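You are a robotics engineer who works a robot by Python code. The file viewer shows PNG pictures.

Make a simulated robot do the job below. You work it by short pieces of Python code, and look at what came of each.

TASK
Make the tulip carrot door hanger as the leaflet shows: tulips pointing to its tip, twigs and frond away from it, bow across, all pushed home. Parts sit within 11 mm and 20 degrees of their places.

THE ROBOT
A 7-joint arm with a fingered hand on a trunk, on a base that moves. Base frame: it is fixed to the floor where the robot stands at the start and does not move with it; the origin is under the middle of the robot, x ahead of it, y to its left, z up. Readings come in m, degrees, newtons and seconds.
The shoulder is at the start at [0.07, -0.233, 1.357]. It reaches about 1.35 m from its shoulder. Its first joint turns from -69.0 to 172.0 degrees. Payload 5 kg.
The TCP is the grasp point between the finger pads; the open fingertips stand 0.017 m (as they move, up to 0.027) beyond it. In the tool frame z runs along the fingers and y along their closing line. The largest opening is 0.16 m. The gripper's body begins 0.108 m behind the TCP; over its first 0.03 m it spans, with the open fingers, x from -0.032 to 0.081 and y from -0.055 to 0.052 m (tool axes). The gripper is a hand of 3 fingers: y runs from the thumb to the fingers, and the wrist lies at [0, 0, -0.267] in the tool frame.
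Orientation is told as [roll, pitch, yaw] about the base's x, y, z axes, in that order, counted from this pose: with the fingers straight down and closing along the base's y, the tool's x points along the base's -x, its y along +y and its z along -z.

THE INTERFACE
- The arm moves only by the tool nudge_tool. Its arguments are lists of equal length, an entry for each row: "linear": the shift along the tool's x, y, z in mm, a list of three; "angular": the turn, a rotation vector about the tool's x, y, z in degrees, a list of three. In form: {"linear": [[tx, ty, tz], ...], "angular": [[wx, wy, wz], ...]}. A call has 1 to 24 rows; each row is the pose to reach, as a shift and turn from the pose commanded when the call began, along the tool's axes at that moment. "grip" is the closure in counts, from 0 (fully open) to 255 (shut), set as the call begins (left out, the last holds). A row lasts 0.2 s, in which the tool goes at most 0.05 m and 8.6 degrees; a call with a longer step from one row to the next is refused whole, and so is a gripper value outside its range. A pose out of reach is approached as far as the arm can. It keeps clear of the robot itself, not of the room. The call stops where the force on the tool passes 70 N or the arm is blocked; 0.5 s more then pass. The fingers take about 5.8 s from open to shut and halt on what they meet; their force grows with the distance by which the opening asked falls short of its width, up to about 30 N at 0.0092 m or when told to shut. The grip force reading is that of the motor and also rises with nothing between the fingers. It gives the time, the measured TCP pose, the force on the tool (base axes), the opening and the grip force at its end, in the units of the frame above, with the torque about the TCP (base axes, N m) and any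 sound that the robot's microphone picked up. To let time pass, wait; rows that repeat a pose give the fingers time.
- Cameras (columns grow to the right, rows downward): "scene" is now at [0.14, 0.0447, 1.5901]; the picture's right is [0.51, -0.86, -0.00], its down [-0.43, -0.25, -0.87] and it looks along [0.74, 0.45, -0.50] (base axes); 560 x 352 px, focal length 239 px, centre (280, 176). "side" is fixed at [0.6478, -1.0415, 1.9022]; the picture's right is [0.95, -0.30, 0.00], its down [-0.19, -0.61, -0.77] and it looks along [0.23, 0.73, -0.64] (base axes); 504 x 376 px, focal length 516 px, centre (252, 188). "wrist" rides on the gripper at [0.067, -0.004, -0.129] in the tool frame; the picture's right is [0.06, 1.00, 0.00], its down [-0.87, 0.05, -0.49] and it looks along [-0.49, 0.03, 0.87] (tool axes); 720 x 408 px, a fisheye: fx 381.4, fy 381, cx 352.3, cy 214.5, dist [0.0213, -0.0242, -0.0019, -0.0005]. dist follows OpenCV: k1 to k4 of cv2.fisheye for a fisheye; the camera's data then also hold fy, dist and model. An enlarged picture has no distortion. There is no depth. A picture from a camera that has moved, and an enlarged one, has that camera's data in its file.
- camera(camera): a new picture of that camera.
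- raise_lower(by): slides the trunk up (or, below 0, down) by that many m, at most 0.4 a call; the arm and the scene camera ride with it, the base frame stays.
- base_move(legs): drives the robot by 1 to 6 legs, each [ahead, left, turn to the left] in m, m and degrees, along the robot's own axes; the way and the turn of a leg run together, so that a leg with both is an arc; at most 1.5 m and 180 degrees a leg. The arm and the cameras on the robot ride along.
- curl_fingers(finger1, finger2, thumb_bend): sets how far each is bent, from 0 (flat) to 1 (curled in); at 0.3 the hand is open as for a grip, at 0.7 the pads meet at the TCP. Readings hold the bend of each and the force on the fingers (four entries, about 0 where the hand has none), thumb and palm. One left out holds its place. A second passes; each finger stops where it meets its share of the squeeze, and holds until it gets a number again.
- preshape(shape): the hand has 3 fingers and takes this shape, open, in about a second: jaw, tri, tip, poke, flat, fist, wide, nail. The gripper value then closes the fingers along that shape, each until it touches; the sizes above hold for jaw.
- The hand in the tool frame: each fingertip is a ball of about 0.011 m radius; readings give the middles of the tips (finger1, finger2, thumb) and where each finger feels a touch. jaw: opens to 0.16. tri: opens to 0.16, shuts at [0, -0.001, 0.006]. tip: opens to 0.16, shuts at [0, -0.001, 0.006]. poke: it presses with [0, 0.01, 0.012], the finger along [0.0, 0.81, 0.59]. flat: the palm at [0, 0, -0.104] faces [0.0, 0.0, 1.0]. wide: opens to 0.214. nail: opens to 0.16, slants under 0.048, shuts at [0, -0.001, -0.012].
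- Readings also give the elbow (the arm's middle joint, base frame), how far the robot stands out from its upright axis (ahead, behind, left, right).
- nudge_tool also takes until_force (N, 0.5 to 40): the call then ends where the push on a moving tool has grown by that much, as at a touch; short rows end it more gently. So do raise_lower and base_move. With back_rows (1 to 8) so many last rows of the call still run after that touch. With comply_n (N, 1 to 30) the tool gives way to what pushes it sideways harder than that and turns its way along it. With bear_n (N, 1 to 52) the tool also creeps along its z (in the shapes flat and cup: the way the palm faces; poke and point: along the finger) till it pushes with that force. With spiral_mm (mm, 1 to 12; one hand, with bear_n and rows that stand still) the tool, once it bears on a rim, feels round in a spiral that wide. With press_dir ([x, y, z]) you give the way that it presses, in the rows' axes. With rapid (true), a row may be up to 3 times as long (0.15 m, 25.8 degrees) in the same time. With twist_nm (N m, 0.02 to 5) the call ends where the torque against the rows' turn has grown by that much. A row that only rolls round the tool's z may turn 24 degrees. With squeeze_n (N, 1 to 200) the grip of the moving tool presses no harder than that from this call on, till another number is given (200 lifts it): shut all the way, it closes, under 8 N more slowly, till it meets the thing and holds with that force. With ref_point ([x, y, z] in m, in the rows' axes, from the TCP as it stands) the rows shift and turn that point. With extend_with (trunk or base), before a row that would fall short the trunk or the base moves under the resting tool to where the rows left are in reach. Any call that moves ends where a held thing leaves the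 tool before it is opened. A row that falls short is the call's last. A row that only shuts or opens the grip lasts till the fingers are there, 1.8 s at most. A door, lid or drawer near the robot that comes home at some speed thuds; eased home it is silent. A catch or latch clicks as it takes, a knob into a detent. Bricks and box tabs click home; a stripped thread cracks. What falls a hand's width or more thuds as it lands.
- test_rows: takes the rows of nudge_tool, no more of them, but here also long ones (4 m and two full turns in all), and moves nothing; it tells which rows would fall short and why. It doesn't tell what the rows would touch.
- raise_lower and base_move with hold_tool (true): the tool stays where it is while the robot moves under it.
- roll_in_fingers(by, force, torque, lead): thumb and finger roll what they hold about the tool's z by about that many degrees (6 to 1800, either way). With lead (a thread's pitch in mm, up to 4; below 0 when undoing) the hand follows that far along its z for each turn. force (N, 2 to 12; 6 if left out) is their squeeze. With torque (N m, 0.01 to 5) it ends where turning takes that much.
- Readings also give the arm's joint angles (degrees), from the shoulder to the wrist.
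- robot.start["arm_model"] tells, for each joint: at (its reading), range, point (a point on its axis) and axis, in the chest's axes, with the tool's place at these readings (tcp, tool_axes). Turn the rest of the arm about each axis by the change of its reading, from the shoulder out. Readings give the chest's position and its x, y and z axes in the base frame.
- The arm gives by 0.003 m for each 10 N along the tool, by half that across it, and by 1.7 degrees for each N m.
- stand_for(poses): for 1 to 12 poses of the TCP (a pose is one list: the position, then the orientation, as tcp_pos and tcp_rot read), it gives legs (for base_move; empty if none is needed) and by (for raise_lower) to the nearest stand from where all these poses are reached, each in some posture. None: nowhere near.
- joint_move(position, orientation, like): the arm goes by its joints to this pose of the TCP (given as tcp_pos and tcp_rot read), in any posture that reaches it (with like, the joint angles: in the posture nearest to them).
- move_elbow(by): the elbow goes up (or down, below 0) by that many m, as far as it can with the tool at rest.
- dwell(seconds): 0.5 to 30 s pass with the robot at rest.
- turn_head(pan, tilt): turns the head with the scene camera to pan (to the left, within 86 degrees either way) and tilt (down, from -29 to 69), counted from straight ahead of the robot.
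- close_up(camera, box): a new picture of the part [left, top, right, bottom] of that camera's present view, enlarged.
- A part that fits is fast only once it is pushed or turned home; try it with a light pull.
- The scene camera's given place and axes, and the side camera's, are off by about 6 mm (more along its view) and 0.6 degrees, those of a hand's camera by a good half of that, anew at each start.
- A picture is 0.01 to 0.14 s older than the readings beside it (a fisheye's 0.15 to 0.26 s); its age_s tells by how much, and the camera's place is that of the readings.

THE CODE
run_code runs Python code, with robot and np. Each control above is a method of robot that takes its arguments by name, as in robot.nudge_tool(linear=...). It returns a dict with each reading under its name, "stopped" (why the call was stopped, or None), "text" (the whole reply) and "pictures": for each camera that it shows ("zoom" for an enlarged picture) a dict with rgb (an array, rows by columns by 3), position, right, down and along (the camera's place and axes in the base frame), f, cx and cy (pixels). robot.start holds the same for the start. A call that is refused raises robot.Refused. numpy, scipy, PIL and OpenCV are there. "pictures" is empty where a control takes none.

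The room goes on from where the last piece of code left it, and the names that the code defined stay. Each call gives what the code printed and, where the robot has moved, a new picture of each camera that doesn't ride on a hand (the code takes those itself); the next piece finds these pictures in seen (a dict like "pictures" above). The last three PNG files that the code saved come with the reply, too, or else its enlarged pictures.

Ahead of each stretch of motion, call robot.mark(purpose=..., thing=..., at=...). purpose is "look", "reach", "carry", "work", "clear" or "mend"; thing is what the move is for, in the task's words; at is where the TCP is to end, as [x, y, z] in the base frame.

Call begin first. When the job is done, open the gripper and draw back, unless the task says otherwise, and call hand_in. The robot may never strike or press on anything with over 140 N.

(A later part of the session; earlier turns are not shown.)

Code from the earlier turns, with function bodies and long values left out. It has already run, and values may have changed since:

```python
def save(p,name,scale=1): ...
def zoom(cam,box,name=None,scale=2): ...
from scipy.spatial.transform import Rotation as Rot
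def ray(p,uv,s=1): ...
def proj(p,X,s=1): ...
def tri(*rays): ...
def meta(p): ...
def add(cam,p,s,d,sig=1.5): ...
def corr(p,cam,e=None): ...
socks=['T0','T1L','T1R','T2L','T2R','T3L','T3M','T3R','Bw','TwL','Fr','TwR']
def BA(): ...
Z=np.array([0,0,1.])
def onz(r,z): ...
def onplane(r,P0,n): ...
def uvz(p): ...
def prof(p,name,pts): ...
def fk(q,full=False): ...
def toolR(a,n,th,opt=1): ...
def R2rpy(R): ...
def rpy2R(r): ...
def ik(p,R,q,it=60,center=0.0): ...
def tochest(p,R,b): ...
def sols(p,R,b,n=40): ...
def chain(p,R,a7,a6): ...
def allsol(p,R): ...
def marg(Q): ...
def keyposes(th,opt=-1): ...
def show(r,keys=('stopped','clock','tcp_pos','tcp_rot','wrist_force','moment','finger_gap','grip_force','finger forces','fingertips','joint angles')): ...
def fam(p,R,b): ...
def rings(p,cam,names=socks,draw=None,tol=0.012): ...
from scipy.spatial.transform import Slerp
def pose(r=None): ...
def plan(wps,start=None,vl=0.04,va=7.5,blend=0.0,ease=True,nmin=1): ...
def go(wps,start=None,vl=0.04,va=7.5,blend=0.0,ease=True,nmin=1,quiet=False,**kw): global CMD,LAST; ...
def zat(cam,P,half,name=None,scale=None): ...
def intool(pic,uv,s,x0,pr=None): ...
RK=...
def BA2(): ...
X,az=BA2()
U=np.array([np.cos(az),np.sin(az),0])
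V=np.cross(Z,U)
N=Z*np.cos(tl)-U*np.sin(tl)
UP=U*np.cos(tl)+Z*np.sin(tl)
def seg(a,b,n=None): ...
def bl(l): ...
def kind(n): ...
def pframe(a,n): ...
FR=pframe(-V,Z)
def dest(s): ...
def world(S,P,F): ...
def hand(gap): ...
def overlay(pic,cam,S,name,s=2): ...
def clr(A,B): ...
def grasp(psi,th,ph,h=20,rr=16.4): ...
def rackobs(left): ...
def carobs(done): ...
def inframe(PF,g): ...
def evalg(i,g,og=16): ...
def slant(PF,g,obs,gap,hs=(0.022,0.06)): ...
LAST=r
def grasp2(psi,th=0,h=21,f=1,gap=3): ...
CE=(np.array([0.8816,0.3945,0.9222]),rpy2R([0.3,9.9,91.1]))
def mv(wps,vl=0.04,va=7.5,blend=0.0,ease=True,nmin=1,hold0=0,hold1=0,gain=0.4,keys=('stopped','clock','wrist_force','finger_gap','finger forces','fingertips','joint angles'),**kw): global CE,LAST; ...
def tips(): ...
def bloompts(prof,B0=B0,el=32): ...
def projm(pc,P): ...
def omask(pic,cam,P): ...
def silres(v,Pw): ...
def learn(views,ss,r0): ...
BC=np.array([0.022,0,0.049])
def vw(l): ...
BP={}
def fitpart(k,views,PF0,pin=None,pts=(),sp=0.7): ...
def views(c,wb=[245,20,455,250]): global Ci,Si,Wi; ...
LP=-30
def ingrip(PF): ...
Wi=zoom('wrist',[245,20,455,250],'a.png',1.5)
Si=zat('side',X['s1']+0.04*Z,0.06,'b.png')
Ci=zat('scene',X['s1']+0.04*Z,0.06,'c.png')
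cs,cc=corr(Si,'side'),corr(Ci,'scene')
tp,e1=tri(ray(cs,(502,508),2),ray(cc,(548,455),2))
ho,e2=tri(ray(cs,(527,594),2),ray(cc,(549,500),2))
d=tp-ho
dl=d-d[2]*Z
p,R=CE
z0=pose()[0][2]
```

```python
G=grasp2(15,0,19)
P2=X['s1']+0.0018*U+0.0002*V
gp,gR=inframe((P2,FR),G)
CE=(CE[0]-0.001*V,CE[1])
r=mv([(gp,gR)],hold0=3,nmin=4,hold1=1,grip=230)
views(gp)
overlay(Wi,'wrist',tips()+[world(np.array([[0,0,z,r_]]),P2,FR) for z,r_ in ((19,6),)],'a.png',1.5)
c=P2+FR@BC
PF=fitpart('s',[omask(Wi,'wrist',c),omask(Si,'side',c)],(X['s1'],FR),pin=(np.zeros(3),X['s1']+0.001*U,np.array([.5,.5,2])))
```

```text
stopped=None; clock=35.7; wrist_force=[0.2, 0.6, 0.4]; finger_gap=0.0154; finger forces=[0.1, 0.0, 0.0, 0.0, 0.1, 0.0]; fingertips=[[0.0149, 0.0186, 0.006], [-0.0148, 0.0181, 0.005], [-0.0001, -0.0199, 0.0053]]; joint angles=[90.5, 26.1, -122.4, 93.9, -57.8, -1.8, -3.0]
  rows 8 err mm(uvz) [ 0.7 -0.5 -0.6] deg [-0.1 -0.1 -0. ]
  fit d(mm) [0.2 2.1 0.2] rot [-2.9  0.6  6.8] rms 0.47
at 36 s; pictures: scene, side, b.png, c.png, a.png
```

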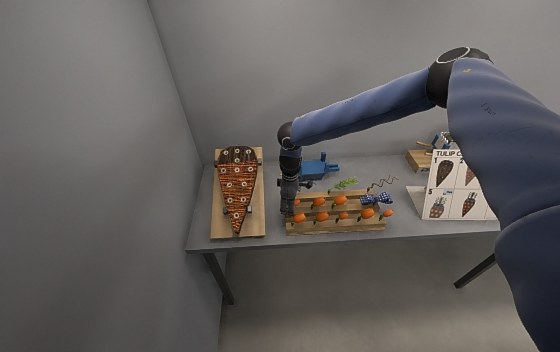

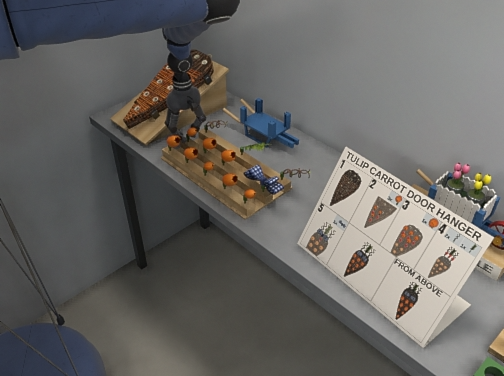

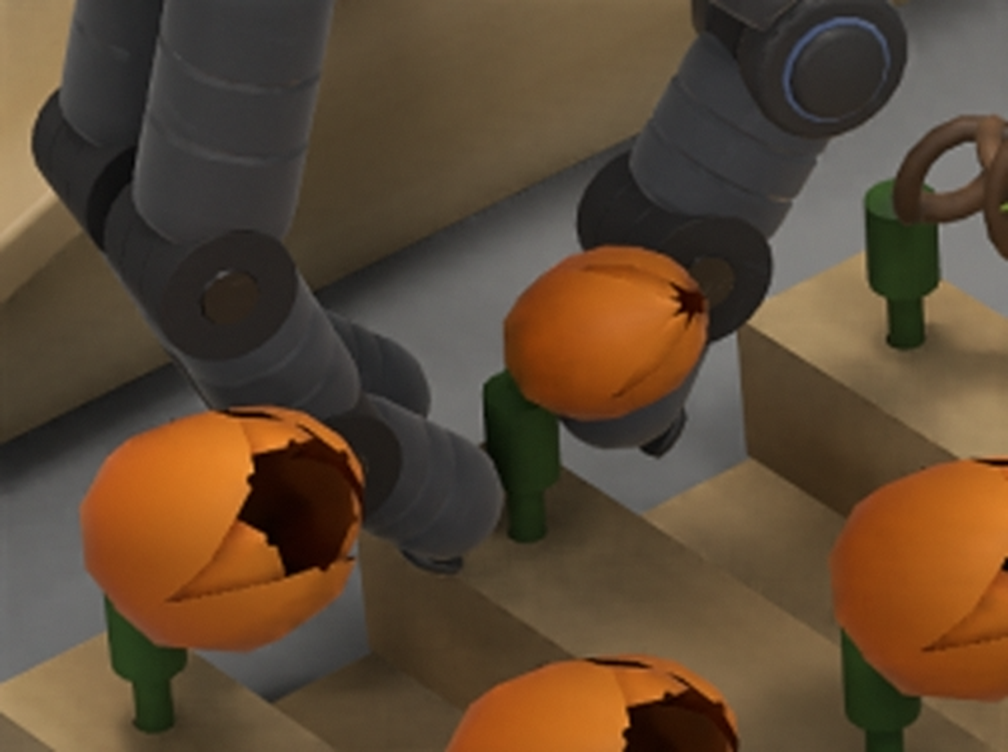

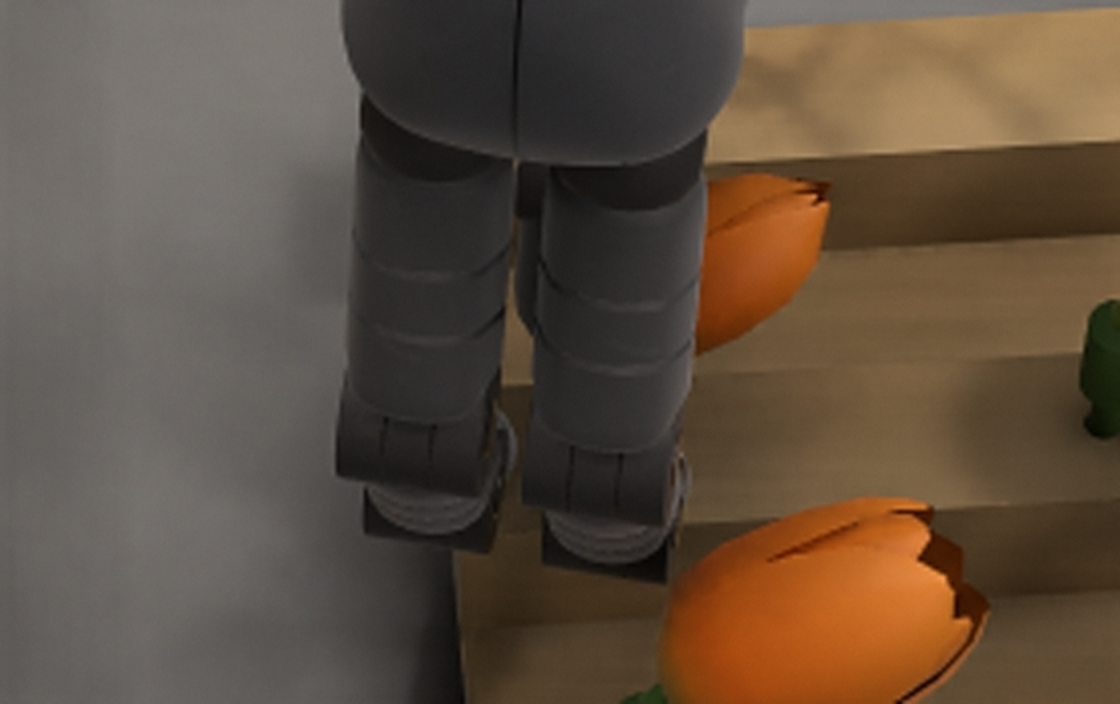

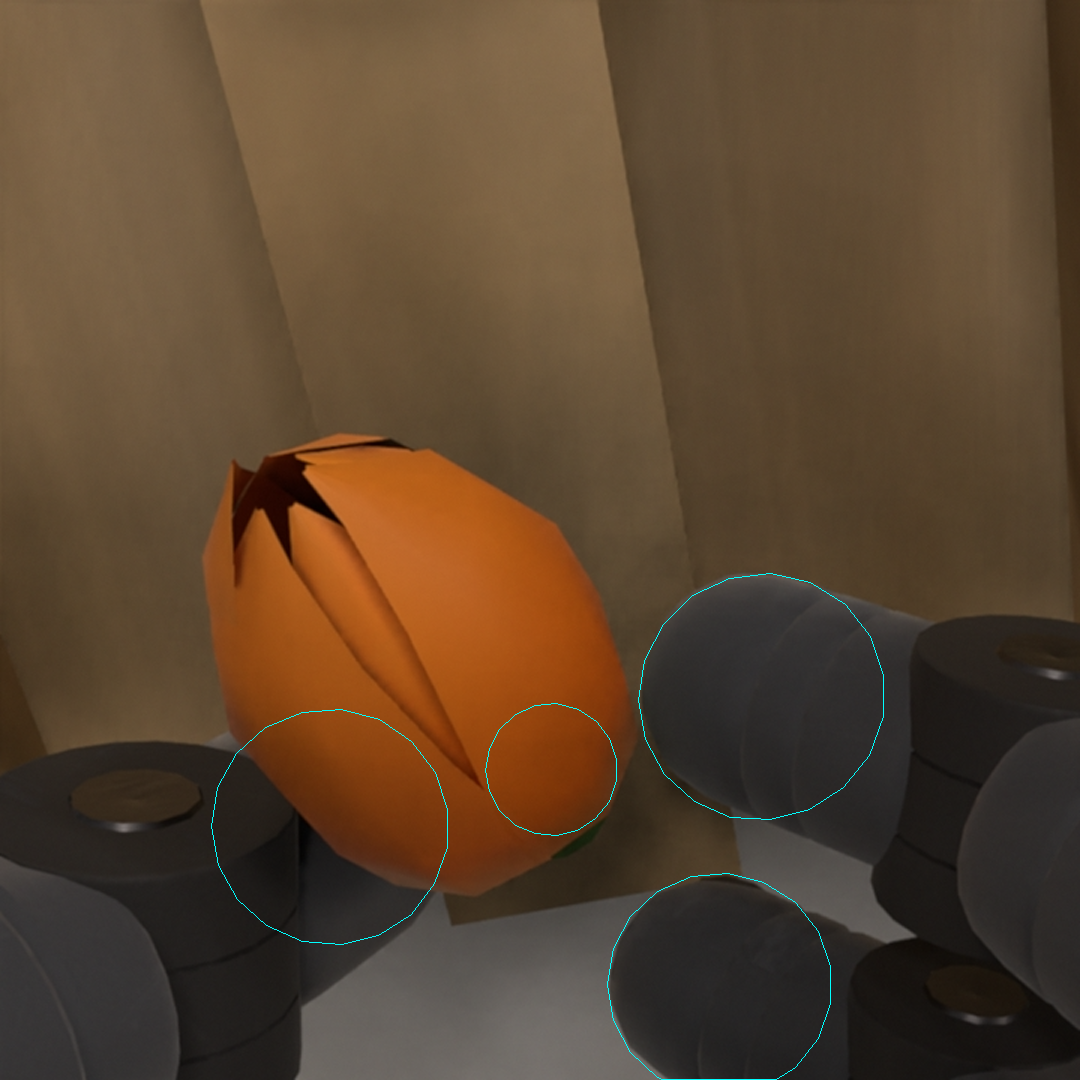

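```python
robot.mark(purpose='reach',thing='small tulip',at=gp.tolist())
r=mv([CE],nmin=1,hold1=3,grip=254);print(r['grip_force'])
def infit(k,GH,pts=(),side=True,name=None):
    global Wi,Si
    p,R=pose();F=R@GH[1].T;PF0=(p-F@GH[0],F);c=PF0[0]+F@BC
    Wi=zoom('wrist',[215,10,455,250] if k=='s' else [175,0,455,280],name and 'a.png',1.5);Si=zat('side',PF0[0]+0.018*F[:,2],0.06,name and 'b.png')
    t=np.array(LAST['fingertips']);m=p+R@(t[0]+t[2])/2
    PF=fitpart(k,[omask(Wi,'wrist',c)]+([omask(Si,'side',c)] if side else []),PF0,pin=(np.array([0,0,19]),m,np.array([.8,.8,5])),pts=pts)
    print('  tips in part',np.round([(p+R@q-PF[0])@PF[1]*1000 for q in t[[0,2]]],1).tolist())
    return ingrip(PF),PF
GH,PF=infit('s',G);save(Wi,'c.png',1.5)
robot.mark(purpose='carry',thing='small tulip',at=(X['T0']+0.017*N).tolist())
r=mv([(CE[0]+0.012*Z,CE[1])],vl=0.004,until_force=3);print(r['grip_force'])
GH,PF=infit('s',GH,name=1)
```

```text
stopped=None; clock=37.7; wrist_force=[3.2, 2.3, -0.2]; finger_gap=0.0019; finger forces=[18.1, 0.0, 0.0, 0.0, 26.6, 0.1]; fingertips=[[0.0152, 0.013, 0.0063], [-0.0153, 0.0, 0.0024], [0.0003, -0.0101, 0.0028]]; joint angles=[90.6, 26.0, -122.4, 93.9, -57.9, -1.8, -2.9]
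  rows 4 err mm(uvz) [ 0.8  0.1 -1.7] deg [ 0.  -0.1  0.3]
  > mean force: [1.17, 0.48, 0.14]
  > touch: [[0.0114, 0.007, 0.0062], -, [0.0023, -0.0035, 0.003]]
29.8
  fit d(mm) [-0.5 -2.1  2.2] rot [ 3.  -1.6 27.4] rms 0.41
  tips in part [[-2.1, -13.7, 16.6], [2.5, 13.5, 18.8]]
stopped=stopped in row 3: the force on the tool changed by as much as was asked; the commanded pose now lies on the row's line, as far along as the tool got; clock=38.9; wrist_force=[2.0, 0.5, 0.7]; finger_gap=0.0015; finger forces=[20.6, 0.0, 0.0, 0.0, 27.0, 0.0]; fingertips=[[0.0144, 0.0143, 0.0059], [-0.0153, 0.0, 0.0024], [0.0003, -0.0089, 0.0035]]; joint angles=[90.5, 26.0, -122.3, 93.7, -58.0, -1.7, -3.1]
  rows 5 err mm(uvz) [  1.1  -0.7 -12.4] deg [-0.2 -0.  -0.1]
  > touch: [[0.0116, 0.0076, 0.0056], -, [0.002, -0.0021, 0.0033]]
  > stopped in row 3: the force on the tool changed by as much as was asked; the commanded pose now lies on the row's line, as far along as the tool got
30.0
  fit d(mm) [-1.  -0.7  0.4] rot [-0.2  0.4  0.4] rms 0.41
  tips in part [[-2.7, -13.4, 16.6], [2.8, 13.3, 17.7]]
at 39 s; pictures: scene, side, c.png, a.png, b.png
```

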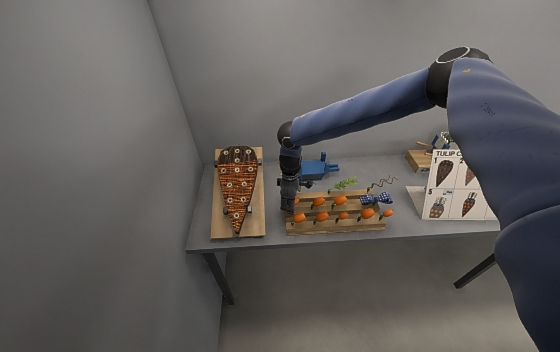

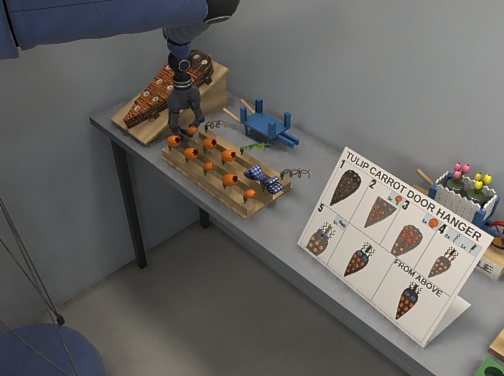

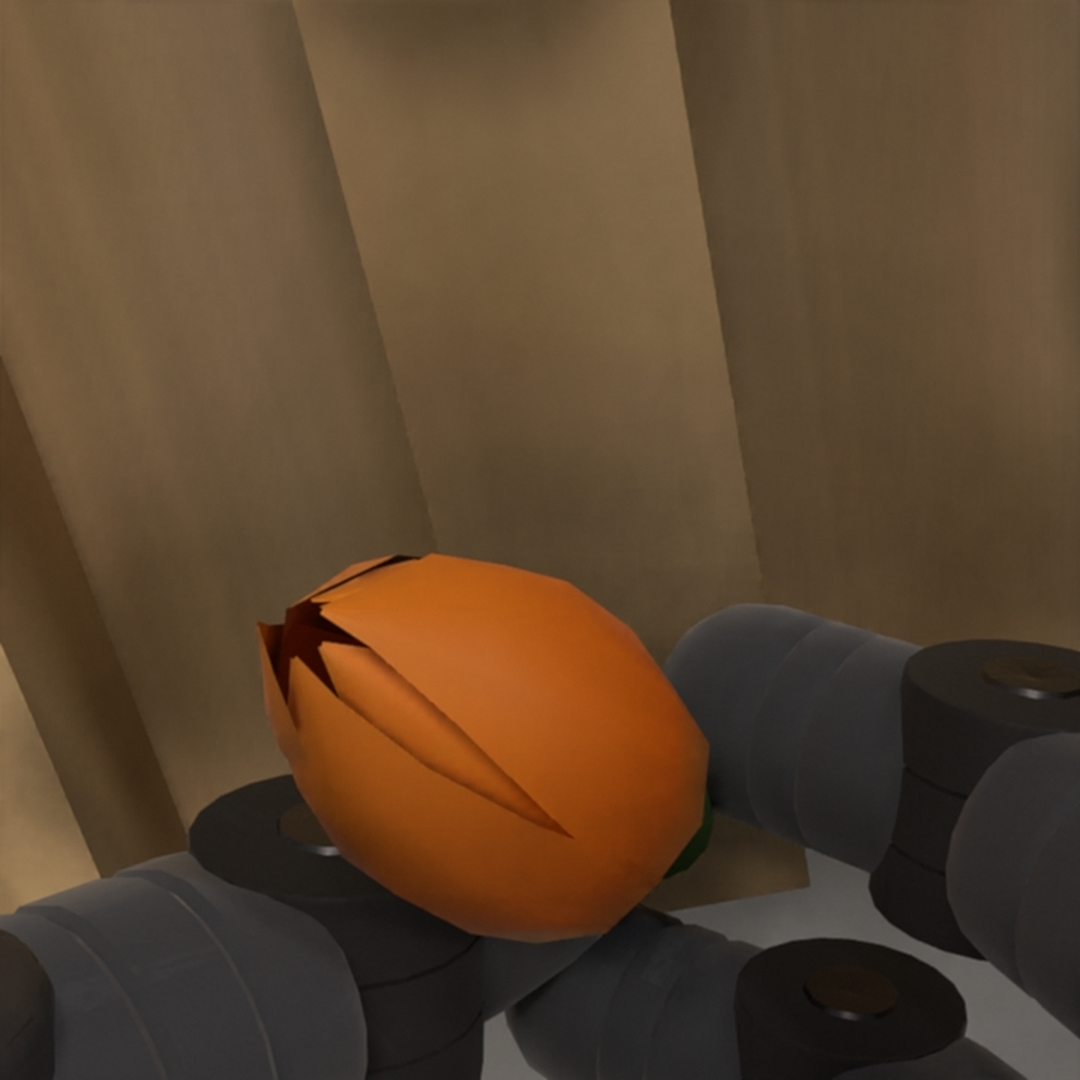

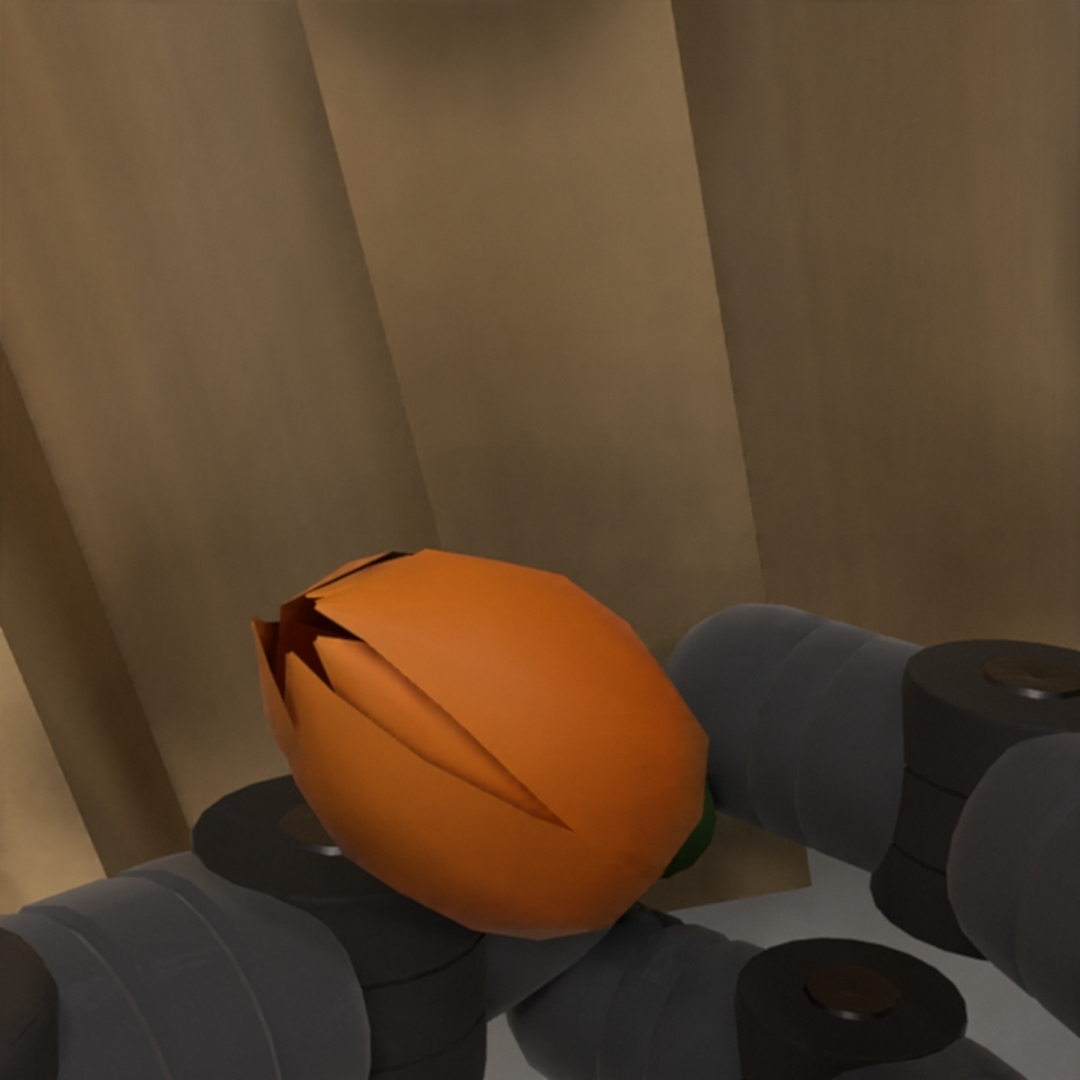

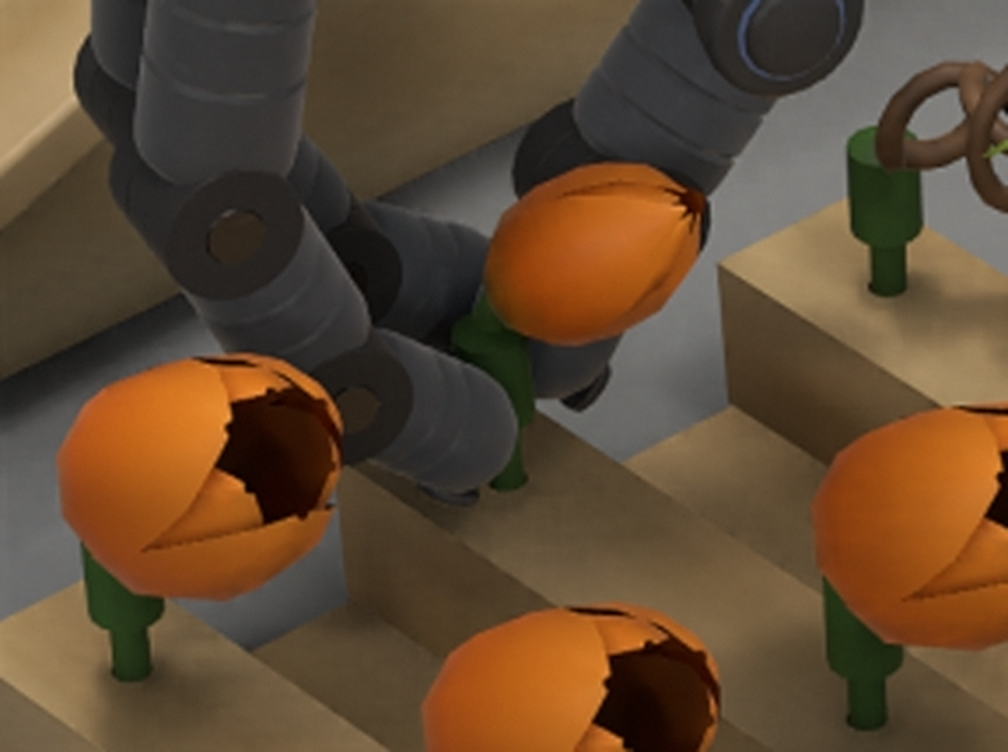

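```python
p,R=CE;sh=0.0018*U
r=mv([(p+sh,R),(p+sh+0.016*Z,R)],vl=0.003,until_force=7);print(r['grip_force'])
GH,PF=infit('s',GH,name=1)
```

```text
stopped=None; clock=40.8; wrist_force=[-1.2, -0.5, 0.0]; finger_gap=0.0007; finger forces=[21.8, 0.1, 0.0, 0.0, 26.3, 0.1]; fingertips=[[0.015, 0.0144, 0.0064], [-0.0153, 0.0, 0.0024], [0.0003, -0.0089, 0.0035]]; joint angles=[91.5, 26.5, -121.8, 94.7, -58.9, -1.2, -2.8]
  rows 7 err mm(uvz) [-1.3 -0.1  0.8] deg [-0.1  0.1  0.2]
  > touch: [[0.0121, 0.0077, 0.0061], -, [0.0011, -0.0018, 0.0035]]
30.1
  fit d(mm) [ 0.7 -0.2 -1.8] rot [ 0.4  0.9 -2. ] rms 0.4
  tips in part [[-2.5, -13.9, 18.0], [1.6, 13.5, 19.5]]
at 41 s; pictures: scene, side, a.png, b.png
```

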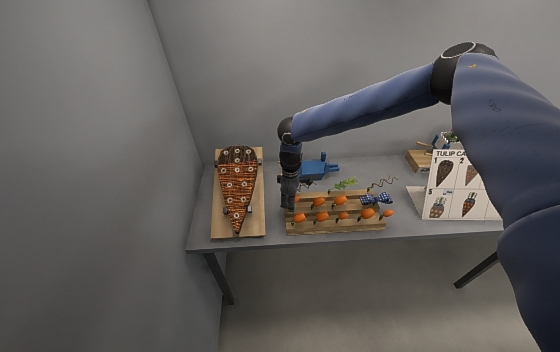

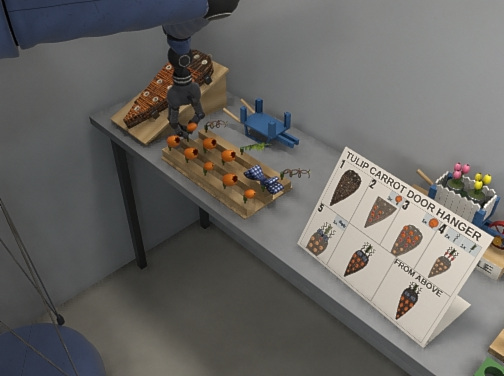

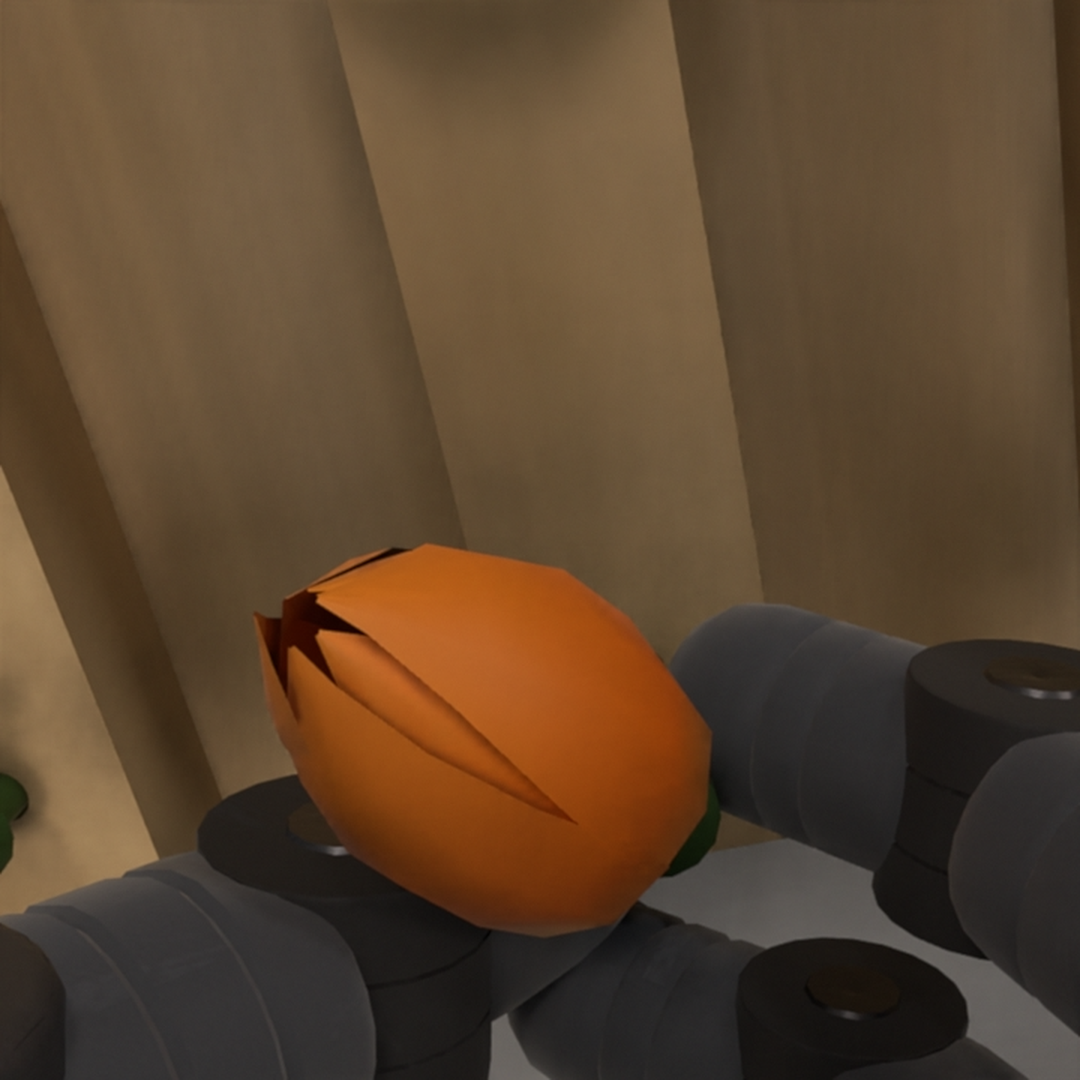

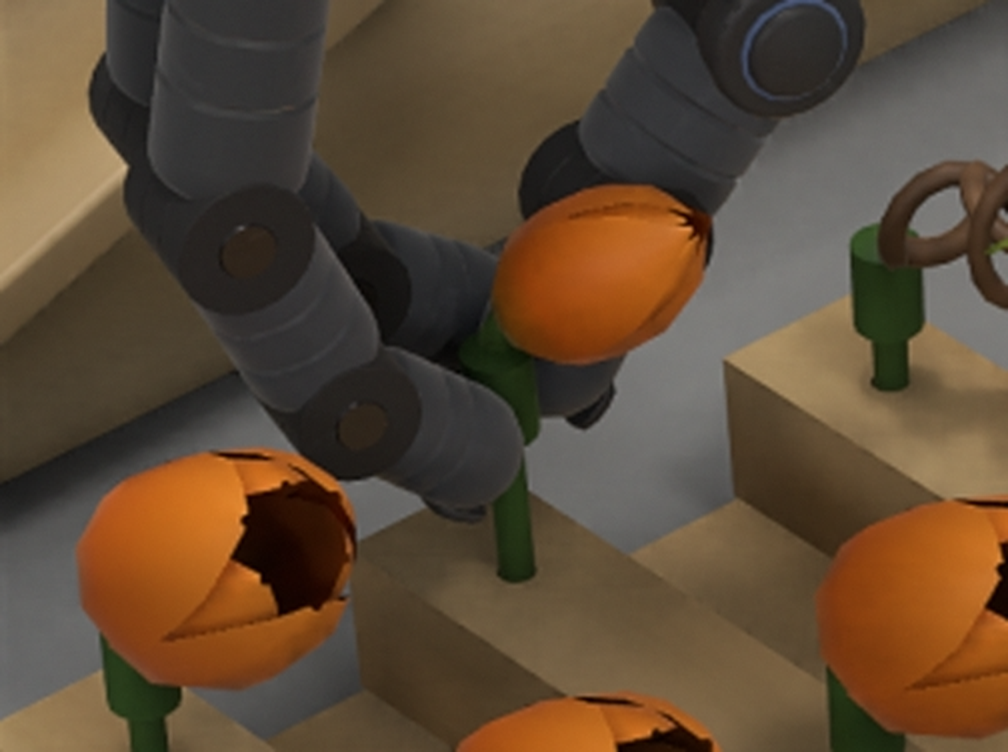

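```python
r=mv([(CE[0]+0.045*Z,CE[1])],vl=0.008)
GH,PF=infit('s',GH,name=1)
Si=zat('side',PF[0]+0.005*Z,0.06,'b.png');Ci=zat('scene',PF[0],0.06,'c.png')
t=PF[0]+PF[1]@[0,0,-0.03];print(proj(corr(Si,'side'),t,2),proj(corr(Ci,'scene'),t,2))
```

```text
stopped=None; clock=42.5; wrist_force=[-0.2, 0.5, -0.1]; finger_gap=0.0008; finger forces=[21.6, 0.1, 0.0, 0.0, 27.5, 0.1]; fingertips=[[0.0156, 0.0142, 0.0066], [-0.0153, 0.0, 0.0024], [0.0003, -0.0089, 0.0035]]; joint angles=[94.4, 27.7, -120.1, 97.5, -61.7, 0.1, -1.4]
  rows 7 err mm(uvz) [-0.3 -0.1  1.8] deg [0.  0.1 0.1]
  > touch: [[0.0125, 0.0066, 0.006], -, [0.0025, -0.0023, 0.0039]]
  fit d(mm) [-0.6 -0.1 -0. ] rot [-0.3 -1.7 -2.6] rms 0.41
  tips in part [[-0.8, -14.0, 17.8], [1.5, 13.7, 19.5]]
[524.0801 560.7885] [560.7884 448.6418]
at 43 s; pictures: scene, side, a.png, b.png, c.png
```

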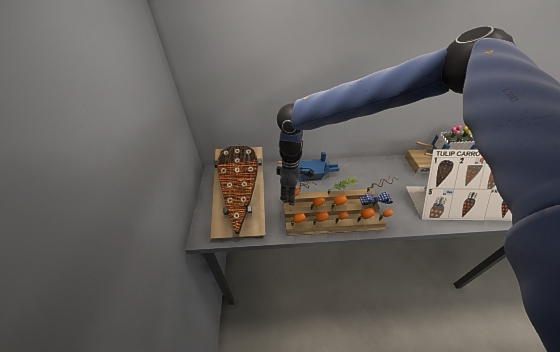

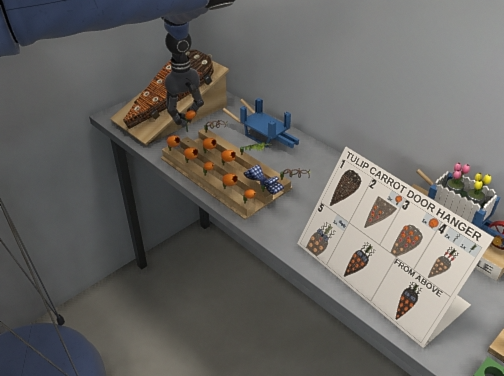

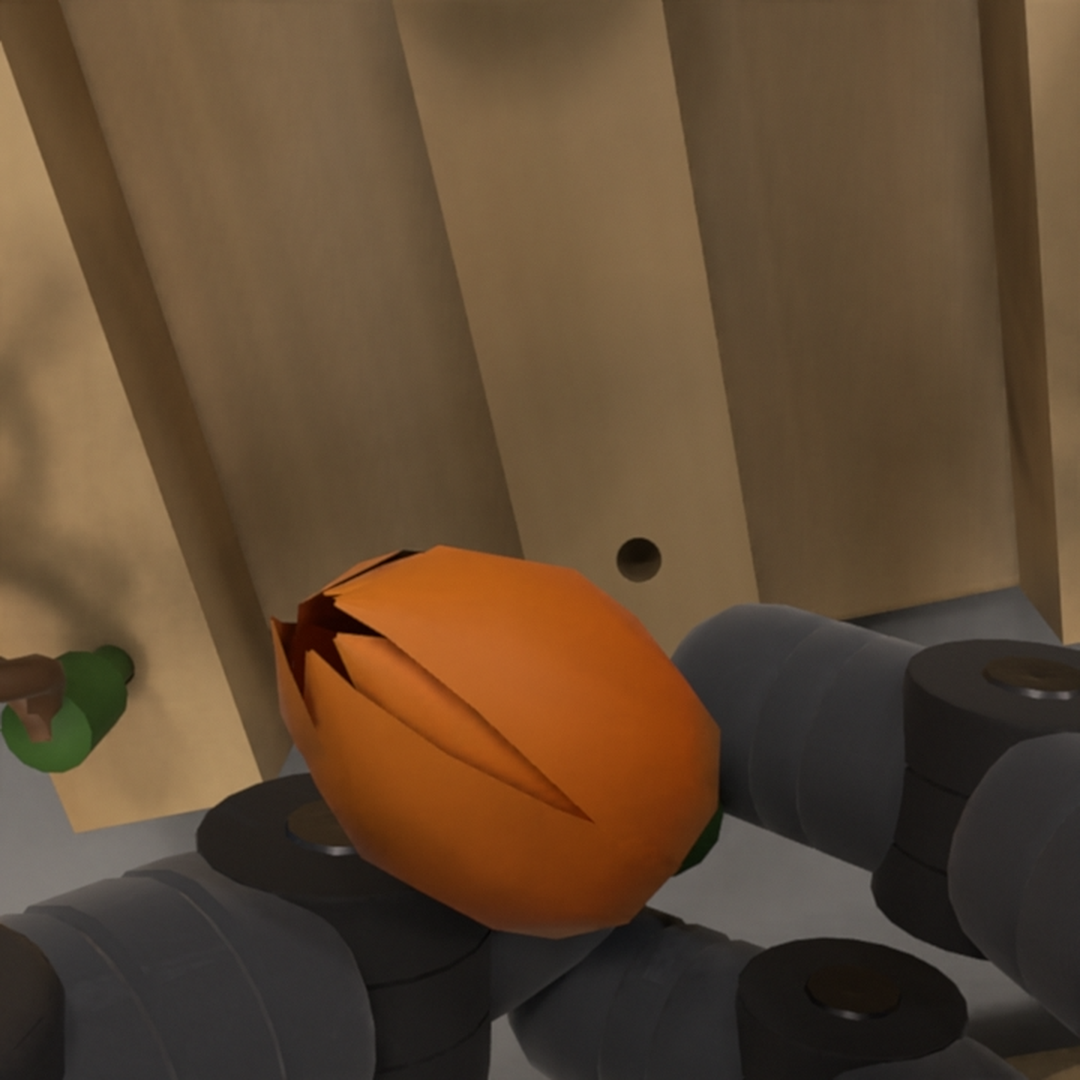

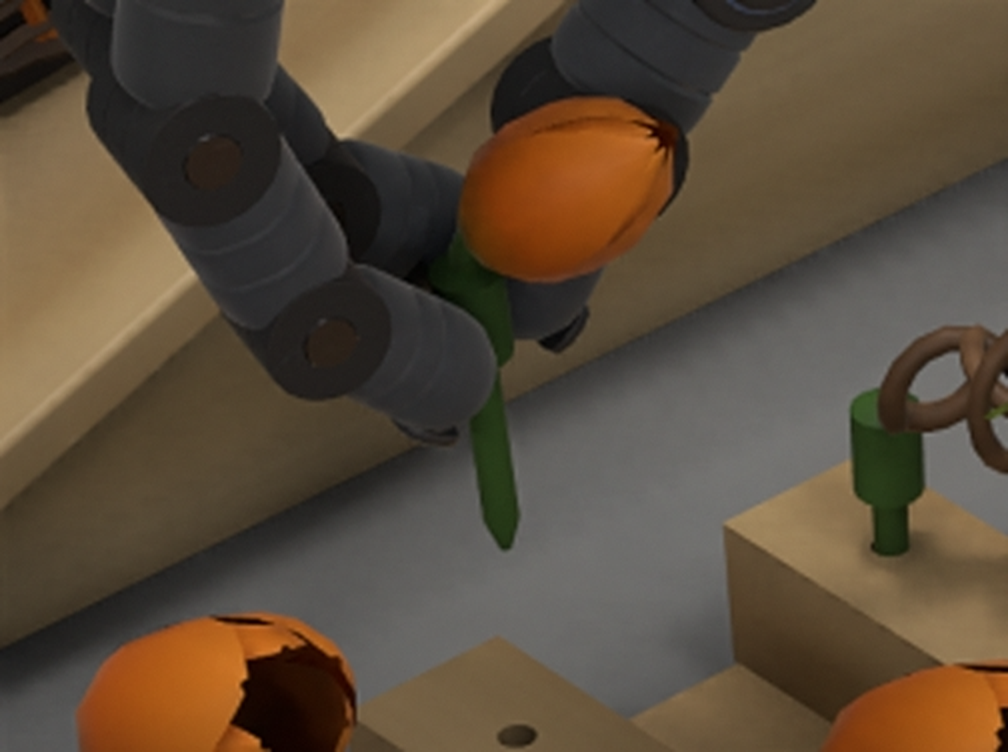

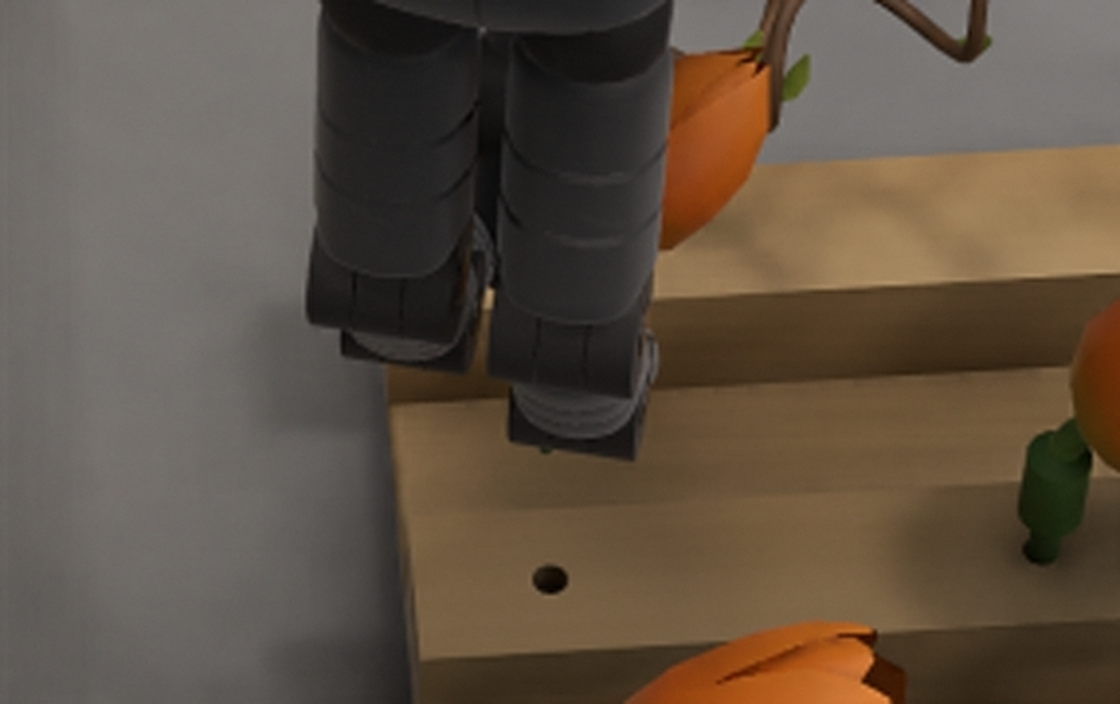

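```python
hw=onz(ray(corr(Wi,'wrist'),(639,559),1.5),X['s1'][2]);print(uvz(hw-X['s1'])*1000)
X0={k:v.copy() for k,v in X.items()}
DR=0.0022*U+0.0002*V
for n in RK: X[n]=X0[n]+DR
def shiftfor(pic,cam,Pw,uv,s):
    o,d=ray(corr(pic,cam),uv,s);e=Pw-o;return e-d*(e@d)
def sft(pic,d): q=dict(pic);q['position']=pic['position']+d;return q
SS_r=shiftfor(Si,'side',X['s1'],(517,735),2);CS_r=shiftfor(Ci,'scene',X['s1'],(550,579),2);print(SS_r*1000,CS_r*1000)
def refit(k,GH,Wi,Si,pts=(),side=True,h=19):
    p,R=pose();F=R@GH[1].T;PF0=(p-F@GH[0],F);c=PF0[0]+F@BC
    t=np.array(LAST['fingertips']);m=p+R@(t[0]+t[2])/2
    vs=[omask(Wi,'wrist',c)]+([omask(Si,'side',c)] if side else []) if k in BP else []
    PF=fitpart(k,vs,PF0,pin=(np.array([0,0,h]),m,np.array([.8,.8,3])),pts=pts)
    print('  tips in part',np.round([(p+R@q-PF[0])@PF[1]*1000 for q in t[[0,2]]],1).tolist())
    g=ingrip(PF);print('  hand in part (psi,th,ph)',np.round(Rot.from_matrix(g[1]@np.diag([1,-1,-1])).as_euler('ZYX',degrees=True)*[-1,-1,1],1))
    return g,PF
S_=sft(Si,SS_r);C_=sft(Ci,CS_r)
refit('s',GH,Wi,S_)
refit('s',GH,Wi,S_,[(S_,'side',(506,549),2,(0,0,LP))])
GH,PF=refit('s',GH,Wi,S_,[(S_,'side',(506,549),2,(0,0,LP)),(C_,'scene',(546,452),2,(0,0,LP))])
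def fmid(A,B,t): return Slerp([0,1],Rot.from_matrix([A,B]))(t).as_matrix()
D=dest('T0')
wps=[inframe((PF[0]+0.055*Z+0.05*V,fmid(PF[1],D[1],0.25)),GH),inframe((D[0]+0.085*N-0.03*V,fmid(PF[1],D[1],0.85)),GH),inframe((D[0]+0.055*N,D[1]),GH)]
print(robot.test_rows(**plan(wps,CE,blend=0.8))['text'])
r=mv(wps,blend=0.8)
def hoverviews(k,s,h=0.035):
    global Wi,Si,Ci,Wfull
    Wi=zoom('wrist',[215,10,455,250] if k=='s' else [175,0,455,280],'a.png',1.5);Si=zat('side',X[s]+h*N,0.07,'b.png');Ci=zat('scene',X[s]+h*N,0.07,'c.png')
    Wfull=zoom('wrist',[170,20,550,400])
hoverviews('s','T0')
```

```text
[1.1931 0.5245 0.    ]
[1.8299 0.3449 0.9057] [1.7631 0.5529 1.3617]
  fit d(mm) [0.5 0.1 0.5] rot [-4.4 -0.3 -4. ] rms 0.39
  tips in part [[-0.4, -13.9, 16.2], [0.1, 13.7, 20.1]]
  hand in part (psi,th,ph) [34.1 -3.2 -0.1]
  fit d(mm) [-0.3  0.5  1.3] rot [1.  1.1 0.7] rms 0.48
  tips in part [[-0.6, -14.6, 16.7], [2.0, 13.1, 18.1]]
  hand in part (psi,th,ph) [38.9  1.1 -3.7]
  fit d(mm) [-0.5  0.6  1.2] rot [1.7 1.3 1.4] rms 0.47
  tips in part [[-0.6, -14.7, 17.0], [2.3, 13.0, 18.0]]
  hand in part (psi,th,ph) [39.5  1.7 -4.1]
every row is in reach
fingertips at the last pose, as now bent (base frame): [[0.71, 0.573, 1.007], [0.734, 0.551, 1.014], [0.719, 0.547, 1.007]]
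stopped=None; clock=46.5; wrist_force=[0.1, 0.1, -0.4]; finger_gap=0.0006; finger forces=[21.6, 0.0, 0.1, 0.1, 27.0, 0.1]; fingertips=[[0.015, 0.0129, 0.0056], [-0.0153, 0.0, 0.0024], [-0.0003, -0.0082, 0.0039]]; joint angles=[87.0, 14.4, -108.3, 108.7, -71.5, -30.8, 136.3]
  rows 17 err mm(uvz) [-1.  -1.4  0.5] deg [-0.  -0.2  0.1]
  > touch: [[0.0106, 0.0071, 0.0068], -, [0.0022, -0.0015, 0.0039]]
at 47 s; pictures: scene, side, a.png, b.png, c.png
```

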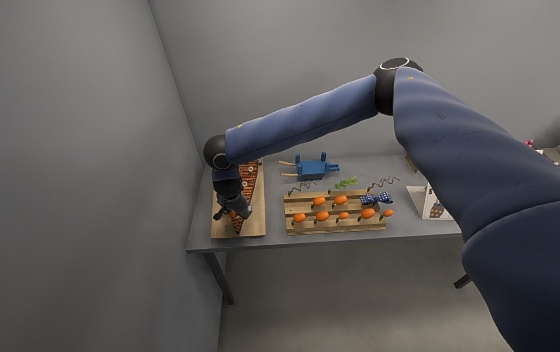

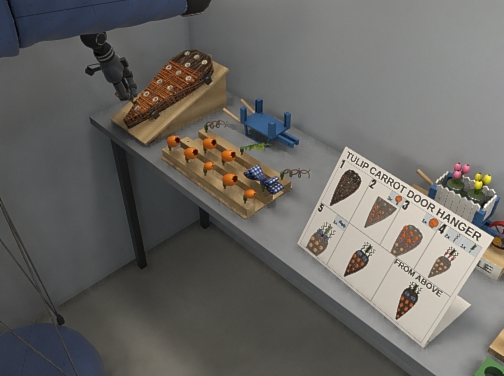

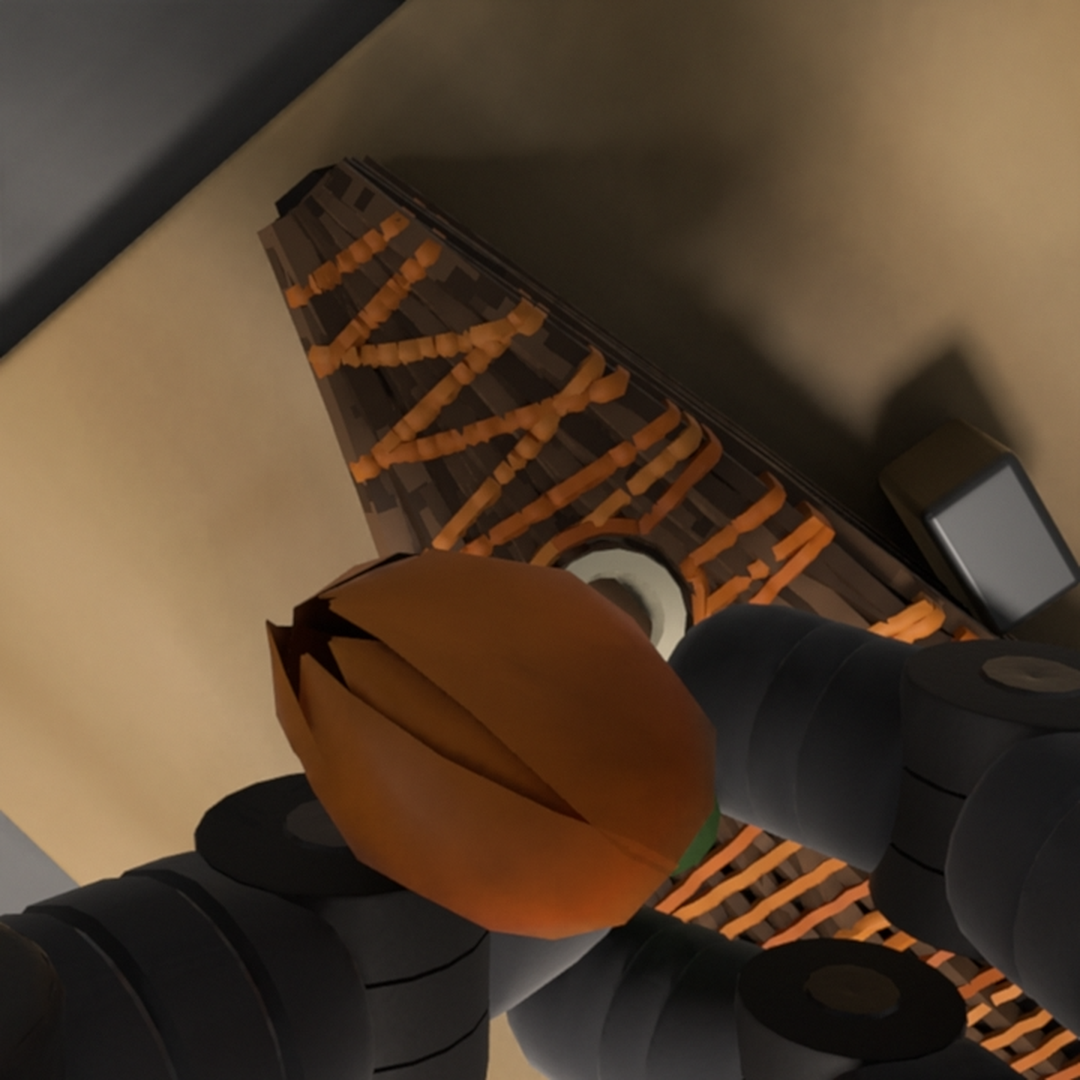

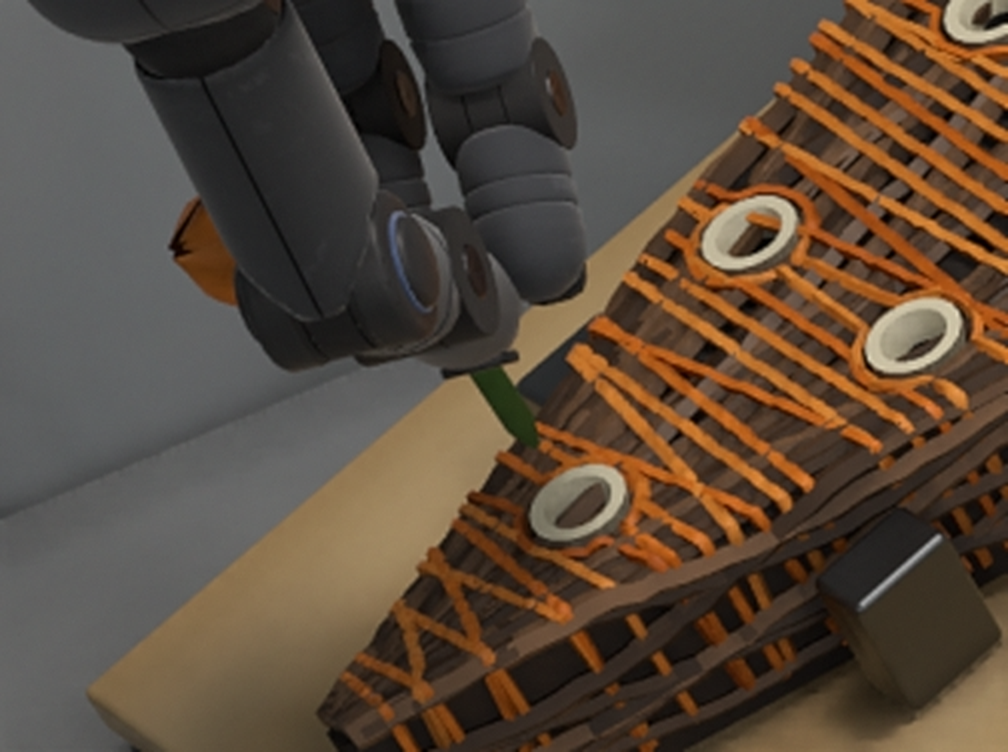

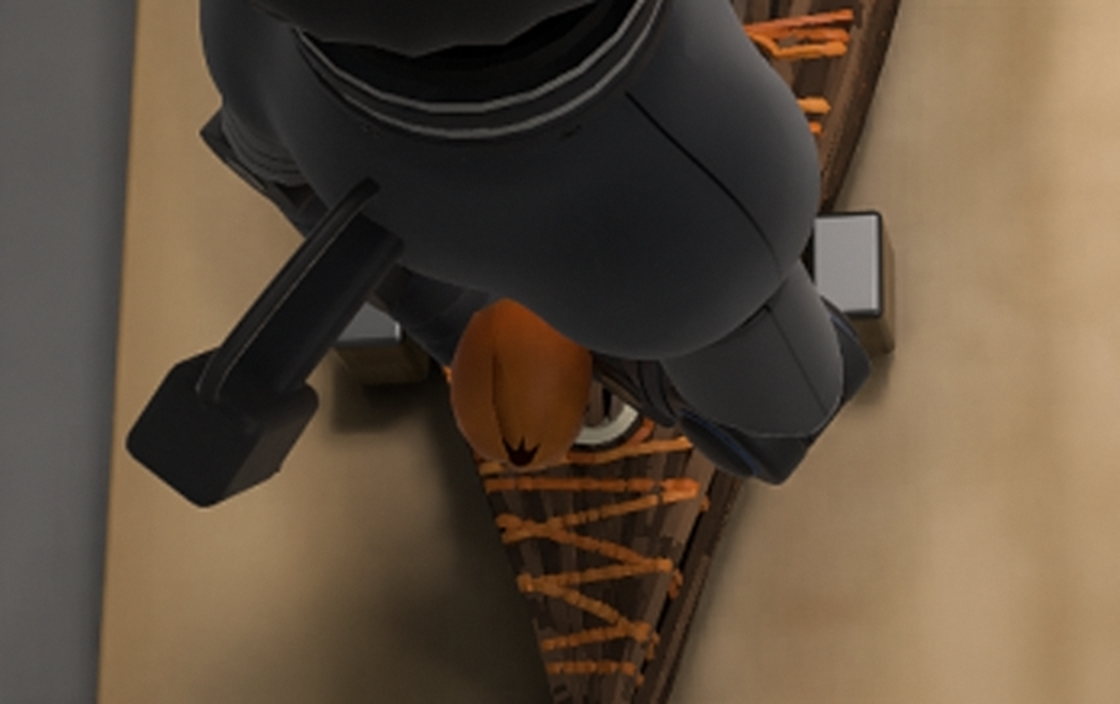

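```python
from scipy.ndimage import map_coordinates, gaussian_filter
def ringfit(pic,cam,names,rng_=5):
    pc=corr(pic,cam);im=pic['rgb'].astype(float);g=gaussian_filter(np.minimum(im[...,2],im[...,1]),0.7)
    t=np.linspace(0,2*np.pi,72,endpoint=False);cir=np.outer(np.cos(t),UP)+np.outer(np.sin(t),V)
    def sc(a,b):
        v=[]
        for rr in (0.0094,0.0107):
            uv,_=projm(pc,np.vstack([X[n]+(a*UP+b*V)/1000+rr*cir for n in names]));v.append(map_coordinates(g,uv.T[::-1],order=1,mode='nearest'))
        return np.clip(v[0]-v[1],0,None).sum()
    gr=np.arange(-rng_,rng_+.01,0.25);S=np.array([[sc(a,b) for b in gr] for a in gr]);S=gaussian_filter(S,1)
    i,j=np.unravel_index(S.argmax(),S.shape);print('  ring',cam,names,'up,v',gr[i],gr[j],'peak',round(S.max()/np.median(S),1));return (gr[i]*UP+gr[j]*V)/1000
dw=ringfit(Wi,'wrist',['T0']);ringfit(Wfull,'wrist',socks);ds=ringfit(Si,'side',['T0','T1L','T1R']);ringfit(Ci,'scene',['T0'])
S_=sft(Si,dw-ds)
g2,PF=refit('s',GH,Wi,S_,[(S_,'side',(535,444),2,(0,0,LP))],side=False)
def rel(PF,s,dw):
    t=PF[0]+PF[1]@[0,0,LP/1000]-X[s]-dw;print('  point off socket (up,v,n)',np.round([t@UP*1000,t@V*1000,t@N*1000],1),'rot',np.round(np.degrees(Rot.from_matrix(dest(s)[1].T@PF[1]).as_rotvec()),1))
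def partof(GH): p,R=pose();F=R@GH[1].T;return p-F@GH[0],F
rel(PF,'T0',dw);rel(partof(GH),'T0',dw)
```

```text
ring wrist ['T0'] up,v 1.75 -1.25 peak 6.9
  ring wrist ['T0', 'T1L', 'T1R', 'T2L', 'T2R', 'T3L', 'T3M', 'T3R', 'Bw', 'TwL', 'Fr', 'TwR'] up,v 1.25 -1.0 peak 4.2
  ring side ['T0', 'T1L', 'T1R'] up,v 0.0 0.5 peak 6.2
  ring scene ['T0'] up,v 0.25 0.25 peak 4.5
  fit d(mm) [-0.8 -0.1 -0.4] rot [-1.4  0.2  0.7] rms 0.55
  tips in part [[0.4, -13.0, 17.9], [2.4, 13.0, 18.3]]
  hand in part (psi,th,ph) [40.3  1.  -2.9]
  point off socket (up,v,n) [-1.4  1.3 15.5] rot [-1.4  0.3  0.5]
  point off socket (up,v,n) [-2.4 -0.1 15.8] rot [ 0.1  0.1 -0.2]
at 47 s; pictures: none, as the robot has not moved
```

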